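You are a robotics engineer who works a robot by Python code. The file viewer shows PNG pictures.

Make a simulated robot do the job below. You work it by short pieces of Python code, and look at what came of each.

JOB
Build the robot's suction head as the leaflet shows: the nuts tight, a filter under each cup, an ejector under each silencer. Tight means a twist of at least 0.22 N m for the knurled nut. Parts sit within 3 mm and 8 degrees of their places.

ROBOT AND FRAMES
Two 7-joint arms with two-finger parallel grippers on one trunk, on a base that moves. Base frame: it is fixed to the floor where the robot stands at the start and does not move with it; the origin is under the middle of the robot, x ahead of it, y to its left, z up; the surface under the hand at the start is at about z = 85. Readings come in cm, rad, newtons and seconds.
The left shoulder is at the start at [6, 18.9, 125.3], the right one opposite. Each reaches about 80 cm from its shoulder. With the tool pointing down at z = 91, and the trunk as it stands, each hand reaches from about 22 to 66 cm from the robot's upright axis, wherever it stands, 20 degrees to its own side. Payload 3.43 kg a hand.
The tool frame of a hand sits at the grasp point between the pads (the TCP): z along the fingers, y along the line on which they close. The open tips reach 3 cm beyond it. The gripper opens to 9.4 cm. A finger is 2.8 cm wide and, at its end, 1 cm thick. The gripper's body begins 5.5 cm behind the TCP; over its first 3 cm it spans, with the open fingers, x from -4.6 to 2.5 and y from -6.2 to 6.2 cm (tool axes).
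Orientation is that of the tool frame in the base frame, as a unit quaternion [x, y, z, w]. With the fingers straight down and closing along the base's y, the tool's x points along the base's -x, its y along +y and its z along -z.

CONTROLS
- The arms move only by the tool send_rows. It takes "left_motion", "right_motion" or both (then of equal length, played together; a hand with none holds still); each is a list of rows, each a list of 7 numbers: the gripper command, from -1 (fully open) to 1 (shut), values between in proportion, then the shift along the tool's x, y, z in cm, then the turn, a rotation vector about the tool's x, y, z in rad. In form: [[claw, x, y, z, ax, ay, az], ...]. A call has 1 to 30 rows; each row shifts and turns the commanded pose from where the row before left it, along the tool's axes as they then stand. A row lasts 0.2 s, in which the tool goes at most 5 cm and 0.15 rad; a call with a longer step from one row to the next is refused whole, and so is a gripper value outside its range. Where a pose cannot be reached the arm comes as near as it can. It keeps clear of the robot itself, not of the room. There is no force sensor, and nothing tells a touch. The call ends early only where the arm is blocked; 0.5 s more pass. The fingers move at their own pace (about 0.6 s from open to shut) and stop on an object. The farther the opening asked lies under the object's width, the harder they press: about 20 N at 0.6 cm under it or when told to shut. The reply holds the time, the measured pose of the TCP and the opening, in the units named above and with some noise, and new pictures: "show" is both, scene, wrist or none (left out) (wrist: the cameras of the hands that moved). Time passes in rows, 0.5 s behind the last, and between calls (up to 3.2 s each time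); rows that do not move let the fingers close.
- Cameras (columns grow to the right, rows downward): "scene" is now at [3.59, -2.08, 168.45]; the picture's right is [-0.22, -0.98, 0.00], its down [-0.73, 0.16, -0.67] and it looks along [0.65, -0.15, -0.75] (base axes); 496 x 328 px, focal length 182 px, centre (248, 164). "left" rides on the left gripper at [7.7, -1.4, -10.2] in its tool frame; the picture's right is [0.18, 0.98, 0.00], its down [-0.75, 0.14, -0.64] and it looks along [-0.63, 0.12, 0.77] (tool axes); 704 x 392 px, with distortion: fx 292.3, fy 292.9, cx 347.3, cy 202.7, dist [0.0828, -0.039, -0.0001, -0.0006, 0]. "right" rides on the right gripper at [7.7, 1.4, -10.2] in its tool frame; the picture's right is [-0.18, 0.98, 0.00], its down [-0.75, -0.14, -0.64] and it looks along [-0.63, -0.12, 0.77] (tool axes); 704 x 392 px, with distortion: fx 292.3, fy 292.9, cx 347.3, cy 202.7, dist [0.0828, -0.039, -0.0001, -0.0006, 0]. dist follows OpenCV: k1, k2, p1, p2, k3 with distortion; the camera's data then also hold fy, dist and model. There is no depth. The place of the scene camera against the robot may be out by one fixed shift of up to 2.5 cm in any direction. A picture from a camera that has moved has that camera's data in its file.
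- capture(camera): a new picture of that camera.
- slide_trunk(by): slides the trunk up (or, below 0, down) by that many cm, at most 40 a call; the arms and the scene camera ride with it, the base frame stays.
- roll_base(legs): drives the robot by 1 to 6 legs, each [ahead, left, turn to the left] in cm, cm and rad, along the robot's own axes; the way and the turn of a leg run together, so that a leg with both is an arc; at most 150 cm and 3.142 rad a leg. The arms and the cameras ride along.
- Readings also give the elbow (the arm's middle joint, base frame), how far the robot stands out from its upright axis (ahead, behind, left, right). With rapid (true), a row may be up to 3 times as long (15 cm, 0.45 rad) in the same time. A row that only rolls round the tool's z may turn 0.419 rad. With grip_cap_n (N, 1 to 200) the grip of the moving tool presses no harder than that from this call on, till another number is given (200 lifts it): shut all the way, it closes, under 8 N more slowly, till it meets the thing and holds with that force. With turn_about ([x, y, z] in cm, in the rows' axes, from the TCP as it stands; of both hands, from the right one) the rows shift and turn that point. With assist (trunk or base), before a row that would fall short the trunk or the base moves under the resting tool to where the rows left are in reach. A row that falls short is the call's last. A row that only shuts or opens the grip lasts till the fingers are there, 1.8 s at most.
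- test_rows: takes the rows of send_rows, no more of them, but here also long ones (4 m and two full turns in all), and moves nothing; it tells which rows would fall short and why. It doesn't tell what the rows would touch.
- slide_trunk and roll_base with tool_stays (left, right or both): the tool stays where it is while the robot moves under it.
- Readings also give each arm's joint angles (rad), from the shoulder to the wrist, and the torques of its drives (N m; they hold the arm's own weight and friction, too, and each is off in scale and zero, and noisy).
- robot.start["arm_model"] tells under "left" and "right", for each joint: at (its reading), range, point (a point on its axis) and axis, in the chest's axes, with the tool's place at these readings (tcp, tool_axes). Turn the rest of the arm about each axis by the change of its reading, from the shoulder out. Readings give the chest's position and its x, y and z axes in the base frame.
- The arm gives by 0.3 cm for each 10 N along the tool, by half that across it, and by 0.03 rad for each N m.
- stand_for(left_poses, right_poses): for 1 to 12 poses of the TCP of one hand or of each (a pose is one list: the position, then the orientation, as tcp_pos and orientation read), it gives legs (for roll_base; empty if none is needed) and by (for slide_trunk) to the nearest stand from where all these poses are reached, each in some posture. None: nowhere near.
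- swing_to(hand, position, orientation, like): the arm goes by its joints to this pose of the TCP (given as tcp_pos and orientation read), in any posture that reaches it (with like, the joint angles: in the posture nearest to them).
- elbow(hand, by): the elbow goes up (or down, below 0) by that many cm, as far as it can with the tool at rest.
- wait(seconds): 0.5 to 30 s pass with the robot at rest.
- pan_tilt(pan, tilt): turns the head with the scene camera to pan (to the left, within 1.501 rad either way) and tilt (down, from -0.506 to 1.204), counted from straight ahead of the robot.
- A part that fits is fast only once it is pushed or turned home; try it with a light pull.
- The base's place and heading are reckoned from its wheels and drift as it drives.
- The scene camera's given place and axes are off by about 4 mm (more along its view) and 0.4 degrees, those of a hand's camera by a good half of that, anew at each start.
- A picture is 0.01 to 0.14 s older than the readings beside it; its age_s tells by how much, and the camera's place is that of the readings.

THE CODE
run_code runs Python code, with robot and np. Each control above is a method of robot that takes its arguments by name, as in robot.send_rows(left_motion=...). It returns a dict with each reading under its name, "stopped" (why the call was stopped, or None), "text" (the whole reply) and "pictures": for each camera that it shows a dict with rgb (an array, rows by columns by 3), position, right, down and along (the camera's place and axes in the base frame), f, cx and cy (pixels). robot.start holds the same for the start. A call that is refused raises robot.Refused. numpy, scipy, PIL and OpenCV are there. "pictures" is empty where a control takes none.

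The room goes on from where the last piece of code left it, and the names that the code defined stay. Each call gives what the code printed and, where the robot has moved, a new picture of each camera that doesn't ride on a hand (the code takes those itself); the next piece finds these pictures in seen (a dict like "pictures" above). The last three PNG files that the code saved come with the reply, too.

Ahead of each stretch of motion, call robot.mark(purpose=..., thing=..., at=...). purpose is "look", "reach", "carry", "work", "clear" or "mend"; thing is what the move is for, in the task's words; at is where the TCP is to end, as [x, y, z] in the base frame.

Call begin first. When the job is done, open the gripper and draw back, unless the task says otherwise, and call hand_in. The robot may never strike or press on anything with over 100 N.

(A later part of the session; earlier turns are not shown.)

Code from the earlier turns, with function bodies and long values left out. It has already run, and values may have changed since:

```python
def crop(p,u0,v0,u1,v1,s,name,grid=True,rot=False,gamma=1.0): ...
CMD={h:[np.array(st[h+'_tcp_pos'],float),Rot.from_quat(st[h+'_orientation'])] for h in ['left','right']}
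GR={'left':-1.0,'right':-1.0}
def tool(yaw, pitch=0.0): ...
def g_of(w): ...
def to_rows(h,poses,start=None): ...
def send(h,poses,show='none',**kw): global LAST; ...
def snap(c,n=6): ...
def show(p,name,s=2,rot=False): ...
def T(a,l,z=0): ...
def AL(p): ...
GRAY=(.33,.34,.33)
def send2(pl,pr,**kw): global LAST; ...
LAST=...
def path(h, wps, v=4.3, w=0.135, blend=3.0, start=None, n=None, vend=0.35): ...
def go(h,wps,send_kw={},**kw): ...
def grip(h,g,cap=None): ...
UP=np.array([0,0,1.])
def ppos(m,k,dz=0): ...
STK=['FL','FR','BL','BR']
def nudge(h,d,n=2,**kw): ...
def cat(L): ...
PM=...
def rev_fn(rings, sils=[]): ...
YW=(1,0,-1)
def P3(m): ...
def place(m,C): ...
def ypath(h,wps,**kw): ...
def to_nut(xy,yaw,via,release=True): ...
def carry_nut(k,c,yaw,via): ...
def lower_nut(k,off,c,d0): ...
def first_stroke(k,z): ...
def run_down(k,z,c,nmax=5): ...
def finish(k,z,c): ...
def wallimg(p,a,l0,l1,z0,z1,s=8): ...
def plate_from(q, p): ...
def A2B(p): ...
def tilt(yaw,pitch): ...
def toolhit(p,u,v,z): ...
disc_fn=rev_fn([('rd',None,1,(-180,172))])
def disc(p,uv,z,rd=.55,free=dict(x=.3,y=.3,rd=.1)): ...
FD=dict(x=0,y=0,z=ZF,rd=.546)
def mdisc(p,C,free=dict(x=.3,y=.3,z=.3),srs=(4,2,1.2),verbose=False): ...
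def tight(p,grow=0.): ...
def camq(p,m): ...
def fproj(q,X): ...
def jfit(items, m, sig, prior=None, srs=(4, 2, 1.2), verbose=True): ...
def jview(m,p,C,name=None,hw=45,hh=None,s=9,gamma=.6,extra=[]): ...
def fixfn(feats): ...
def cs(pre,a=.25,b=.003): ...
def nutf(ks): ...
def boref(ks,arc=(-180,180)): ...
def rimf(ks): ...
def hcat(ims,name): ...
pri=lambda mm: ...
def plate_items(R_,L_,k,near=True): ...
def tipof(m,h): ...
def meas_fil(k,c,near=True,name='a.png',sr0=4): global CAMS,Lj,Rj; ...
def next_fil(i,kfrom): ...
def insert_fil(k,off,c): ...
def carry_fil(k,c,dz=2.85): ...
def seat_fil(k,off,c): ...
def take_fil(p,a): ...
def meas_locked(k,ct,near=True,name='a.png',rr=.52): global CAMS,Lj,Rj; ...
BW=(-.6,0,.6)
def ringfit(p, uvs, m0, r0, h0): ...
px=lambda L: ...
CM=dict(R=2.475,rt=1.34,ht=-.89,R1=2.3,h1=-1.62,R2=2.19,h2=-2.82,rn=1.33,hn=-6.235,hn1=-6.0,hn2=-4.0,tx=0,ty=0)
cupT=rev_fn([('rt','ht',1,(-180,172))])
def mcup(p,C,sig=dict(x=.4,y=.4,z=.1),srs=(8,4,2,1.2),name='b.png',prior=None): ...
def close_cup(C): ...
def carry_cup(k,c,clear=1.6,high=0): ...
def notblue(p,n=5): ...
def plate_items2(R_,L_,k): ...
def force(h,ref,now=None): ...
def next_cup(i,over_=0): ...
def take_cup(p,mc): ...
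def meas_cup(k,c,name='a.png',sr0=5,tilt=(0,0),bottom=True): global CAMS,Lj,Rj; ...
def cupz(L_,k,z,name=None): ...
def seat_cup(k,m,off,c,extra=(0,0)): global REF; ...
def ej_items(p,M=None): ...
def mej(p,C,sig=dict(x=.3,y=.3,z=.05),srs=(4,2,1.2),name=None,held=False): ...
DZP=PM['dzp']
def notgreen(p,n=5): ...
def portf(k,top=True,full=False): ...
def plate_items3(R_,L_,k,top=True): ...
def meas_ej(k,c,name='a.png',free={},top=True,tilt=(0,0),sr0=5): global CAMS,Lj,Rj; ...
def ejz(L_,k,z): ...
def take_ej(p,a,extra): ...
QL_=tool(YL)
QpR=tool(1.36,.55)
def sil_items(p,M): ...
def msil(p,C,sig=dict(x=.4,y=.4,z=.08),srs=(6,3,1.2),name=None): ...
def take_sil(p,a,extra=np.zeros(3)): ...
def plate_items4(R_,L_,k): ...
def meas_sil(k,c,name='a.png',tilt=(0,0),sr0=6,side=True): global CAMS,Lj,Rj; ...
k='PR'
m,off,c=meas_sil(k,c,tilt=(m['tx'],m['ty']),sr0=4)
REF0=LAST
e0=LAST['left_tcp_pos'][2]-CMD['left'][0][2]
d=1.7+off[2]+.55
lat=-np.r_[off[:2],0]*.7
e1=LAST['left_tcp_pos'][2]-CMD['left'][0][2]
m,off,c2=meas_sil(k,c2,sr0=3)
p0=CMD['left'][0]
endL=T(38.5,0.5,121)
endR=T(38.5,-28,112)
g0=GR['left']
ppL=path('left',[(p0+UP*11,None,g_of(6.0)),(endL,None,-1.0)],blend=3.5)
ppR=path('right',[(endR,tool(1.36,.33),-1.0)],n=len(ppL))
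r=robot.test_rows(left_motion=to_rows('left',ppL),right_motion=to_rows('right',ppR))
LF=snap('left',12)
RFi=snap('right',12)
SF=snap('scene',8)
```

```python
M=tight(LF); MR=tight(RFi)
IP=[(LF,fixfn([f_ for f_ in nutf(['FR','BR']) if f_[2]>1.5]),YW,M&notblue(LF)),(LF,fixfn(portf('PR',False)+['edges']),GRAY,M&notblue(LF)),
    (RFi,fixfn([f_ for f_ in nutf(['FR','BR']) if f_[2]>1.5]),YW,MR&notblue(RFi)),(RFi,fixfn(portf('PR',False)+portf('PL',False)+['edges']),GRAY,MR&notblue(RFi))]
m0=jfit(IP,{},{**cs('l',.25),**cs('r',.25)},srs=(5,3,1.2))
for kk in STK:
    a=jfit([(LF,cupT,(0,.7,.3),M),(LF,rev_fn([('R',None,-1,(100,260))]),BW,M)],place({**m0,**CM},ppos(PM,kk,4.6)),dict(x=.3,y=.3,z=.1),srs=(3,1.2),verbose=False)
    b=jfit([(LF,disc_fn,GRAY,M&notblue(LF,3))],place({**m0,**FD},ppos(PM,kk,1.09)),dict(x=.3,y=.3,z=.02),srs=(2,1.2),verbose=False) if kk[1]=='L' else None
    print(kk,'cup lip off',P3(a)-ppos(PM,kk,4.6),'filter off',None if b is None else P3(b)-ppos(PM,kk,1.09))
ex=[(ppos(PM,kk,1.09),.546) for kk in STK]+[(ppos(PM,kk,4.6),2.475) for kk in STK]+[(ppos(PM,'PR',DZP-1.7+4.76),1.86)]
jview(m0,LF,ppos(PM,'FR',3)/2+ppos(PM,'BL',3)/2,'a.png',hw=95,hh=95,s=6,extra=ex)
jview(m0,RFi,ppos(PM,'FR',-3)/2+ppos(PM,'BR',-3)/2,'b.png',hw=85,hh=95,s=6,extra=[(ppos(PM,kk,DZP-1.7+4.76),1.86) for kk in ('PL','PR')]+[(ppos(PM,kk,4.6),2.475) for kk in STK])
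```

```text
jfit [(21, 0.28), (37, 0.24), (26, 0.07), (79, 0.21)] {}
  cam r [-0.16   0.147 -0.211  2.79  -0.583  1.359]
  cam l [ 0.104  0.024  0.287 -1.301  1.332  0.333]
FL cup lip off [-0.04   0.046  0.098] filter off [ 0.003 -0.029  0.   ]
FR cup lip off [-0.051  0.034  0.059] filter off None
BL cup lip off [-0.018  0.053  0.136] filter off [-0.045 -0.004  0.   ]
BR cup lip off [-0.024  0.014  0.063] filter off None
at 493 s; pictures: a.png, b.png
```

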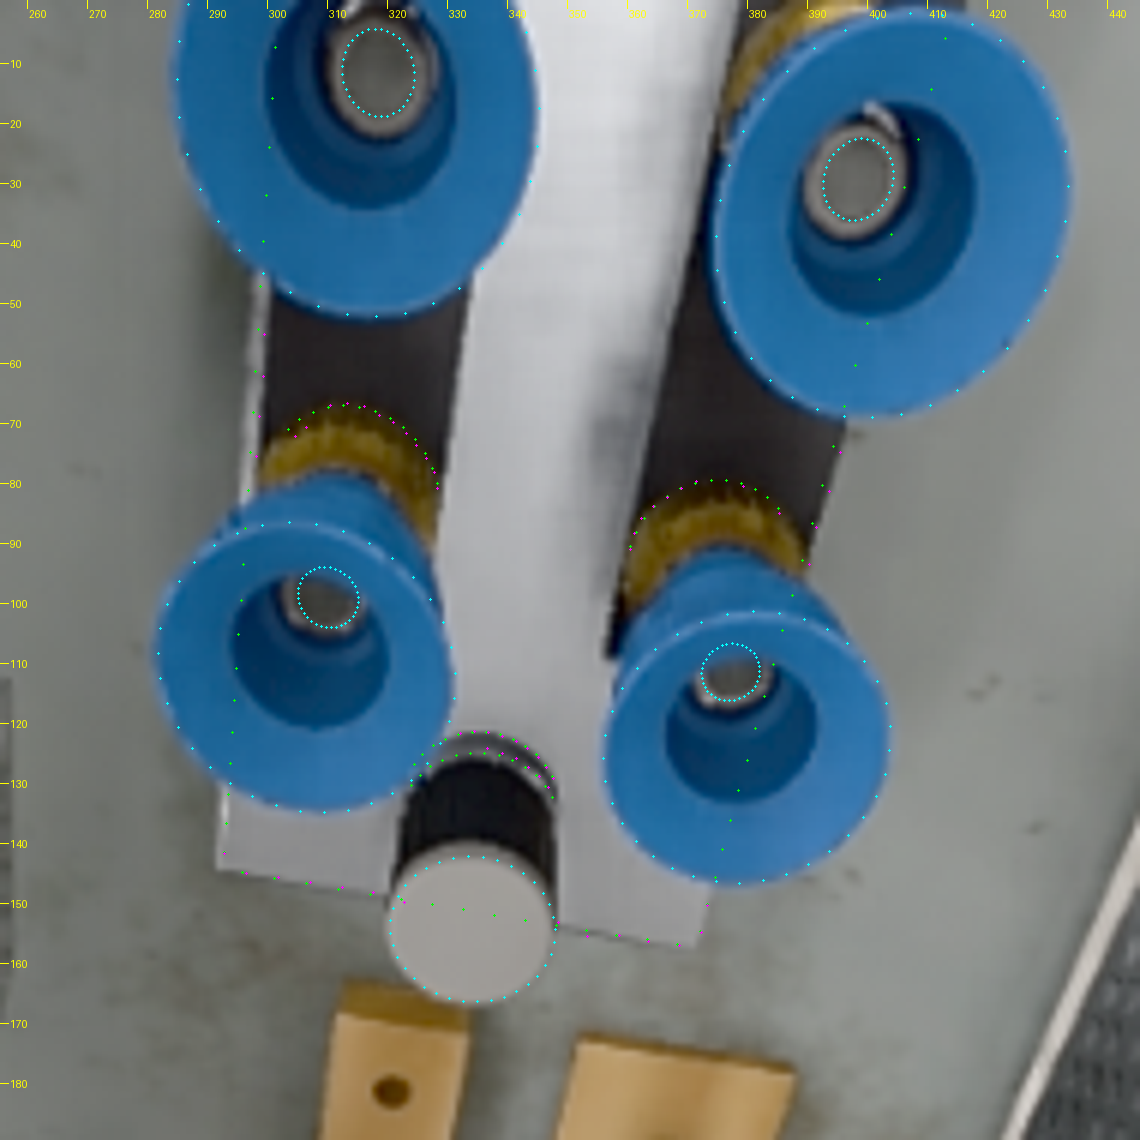

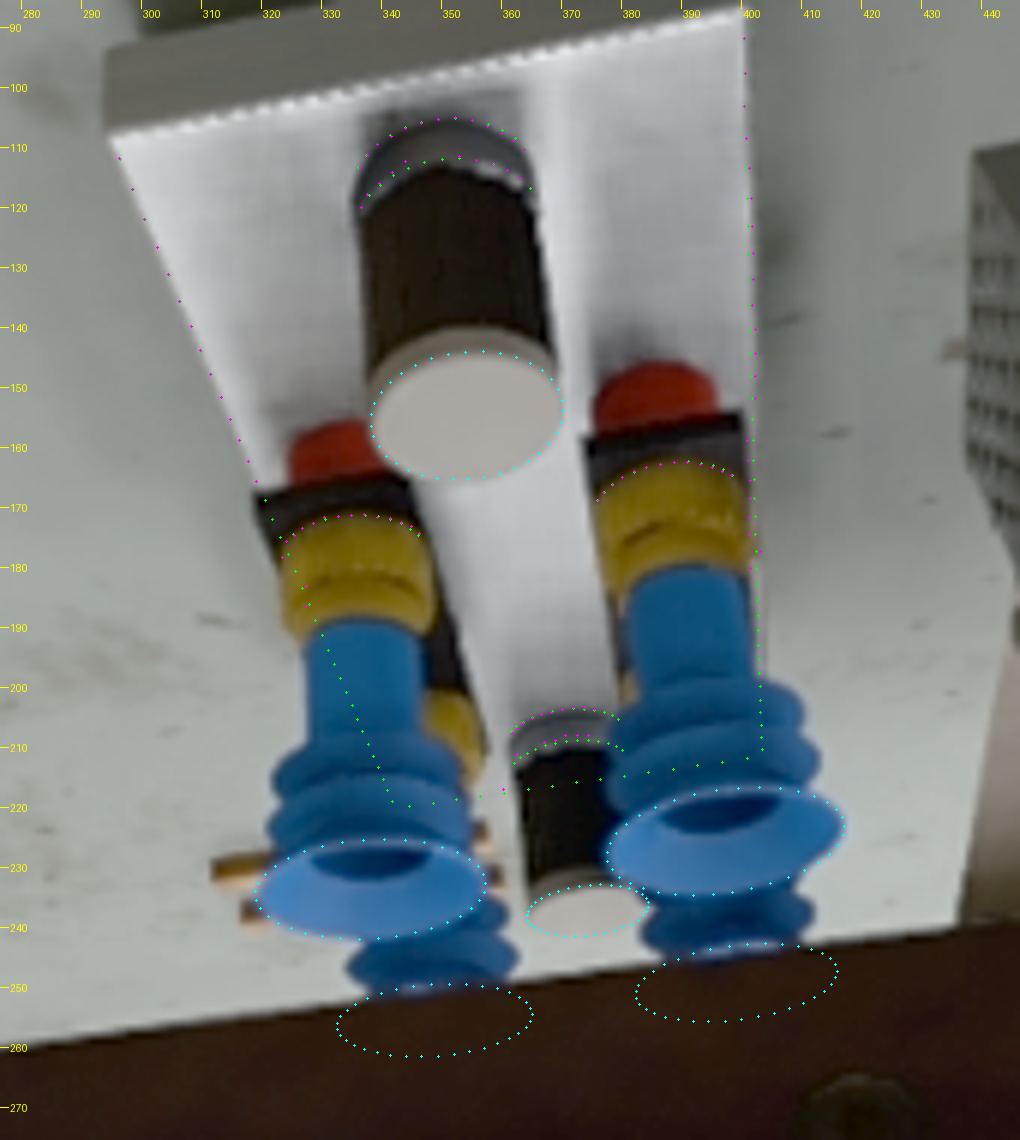

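Request:
hand_in()

```text
Handed in.
```

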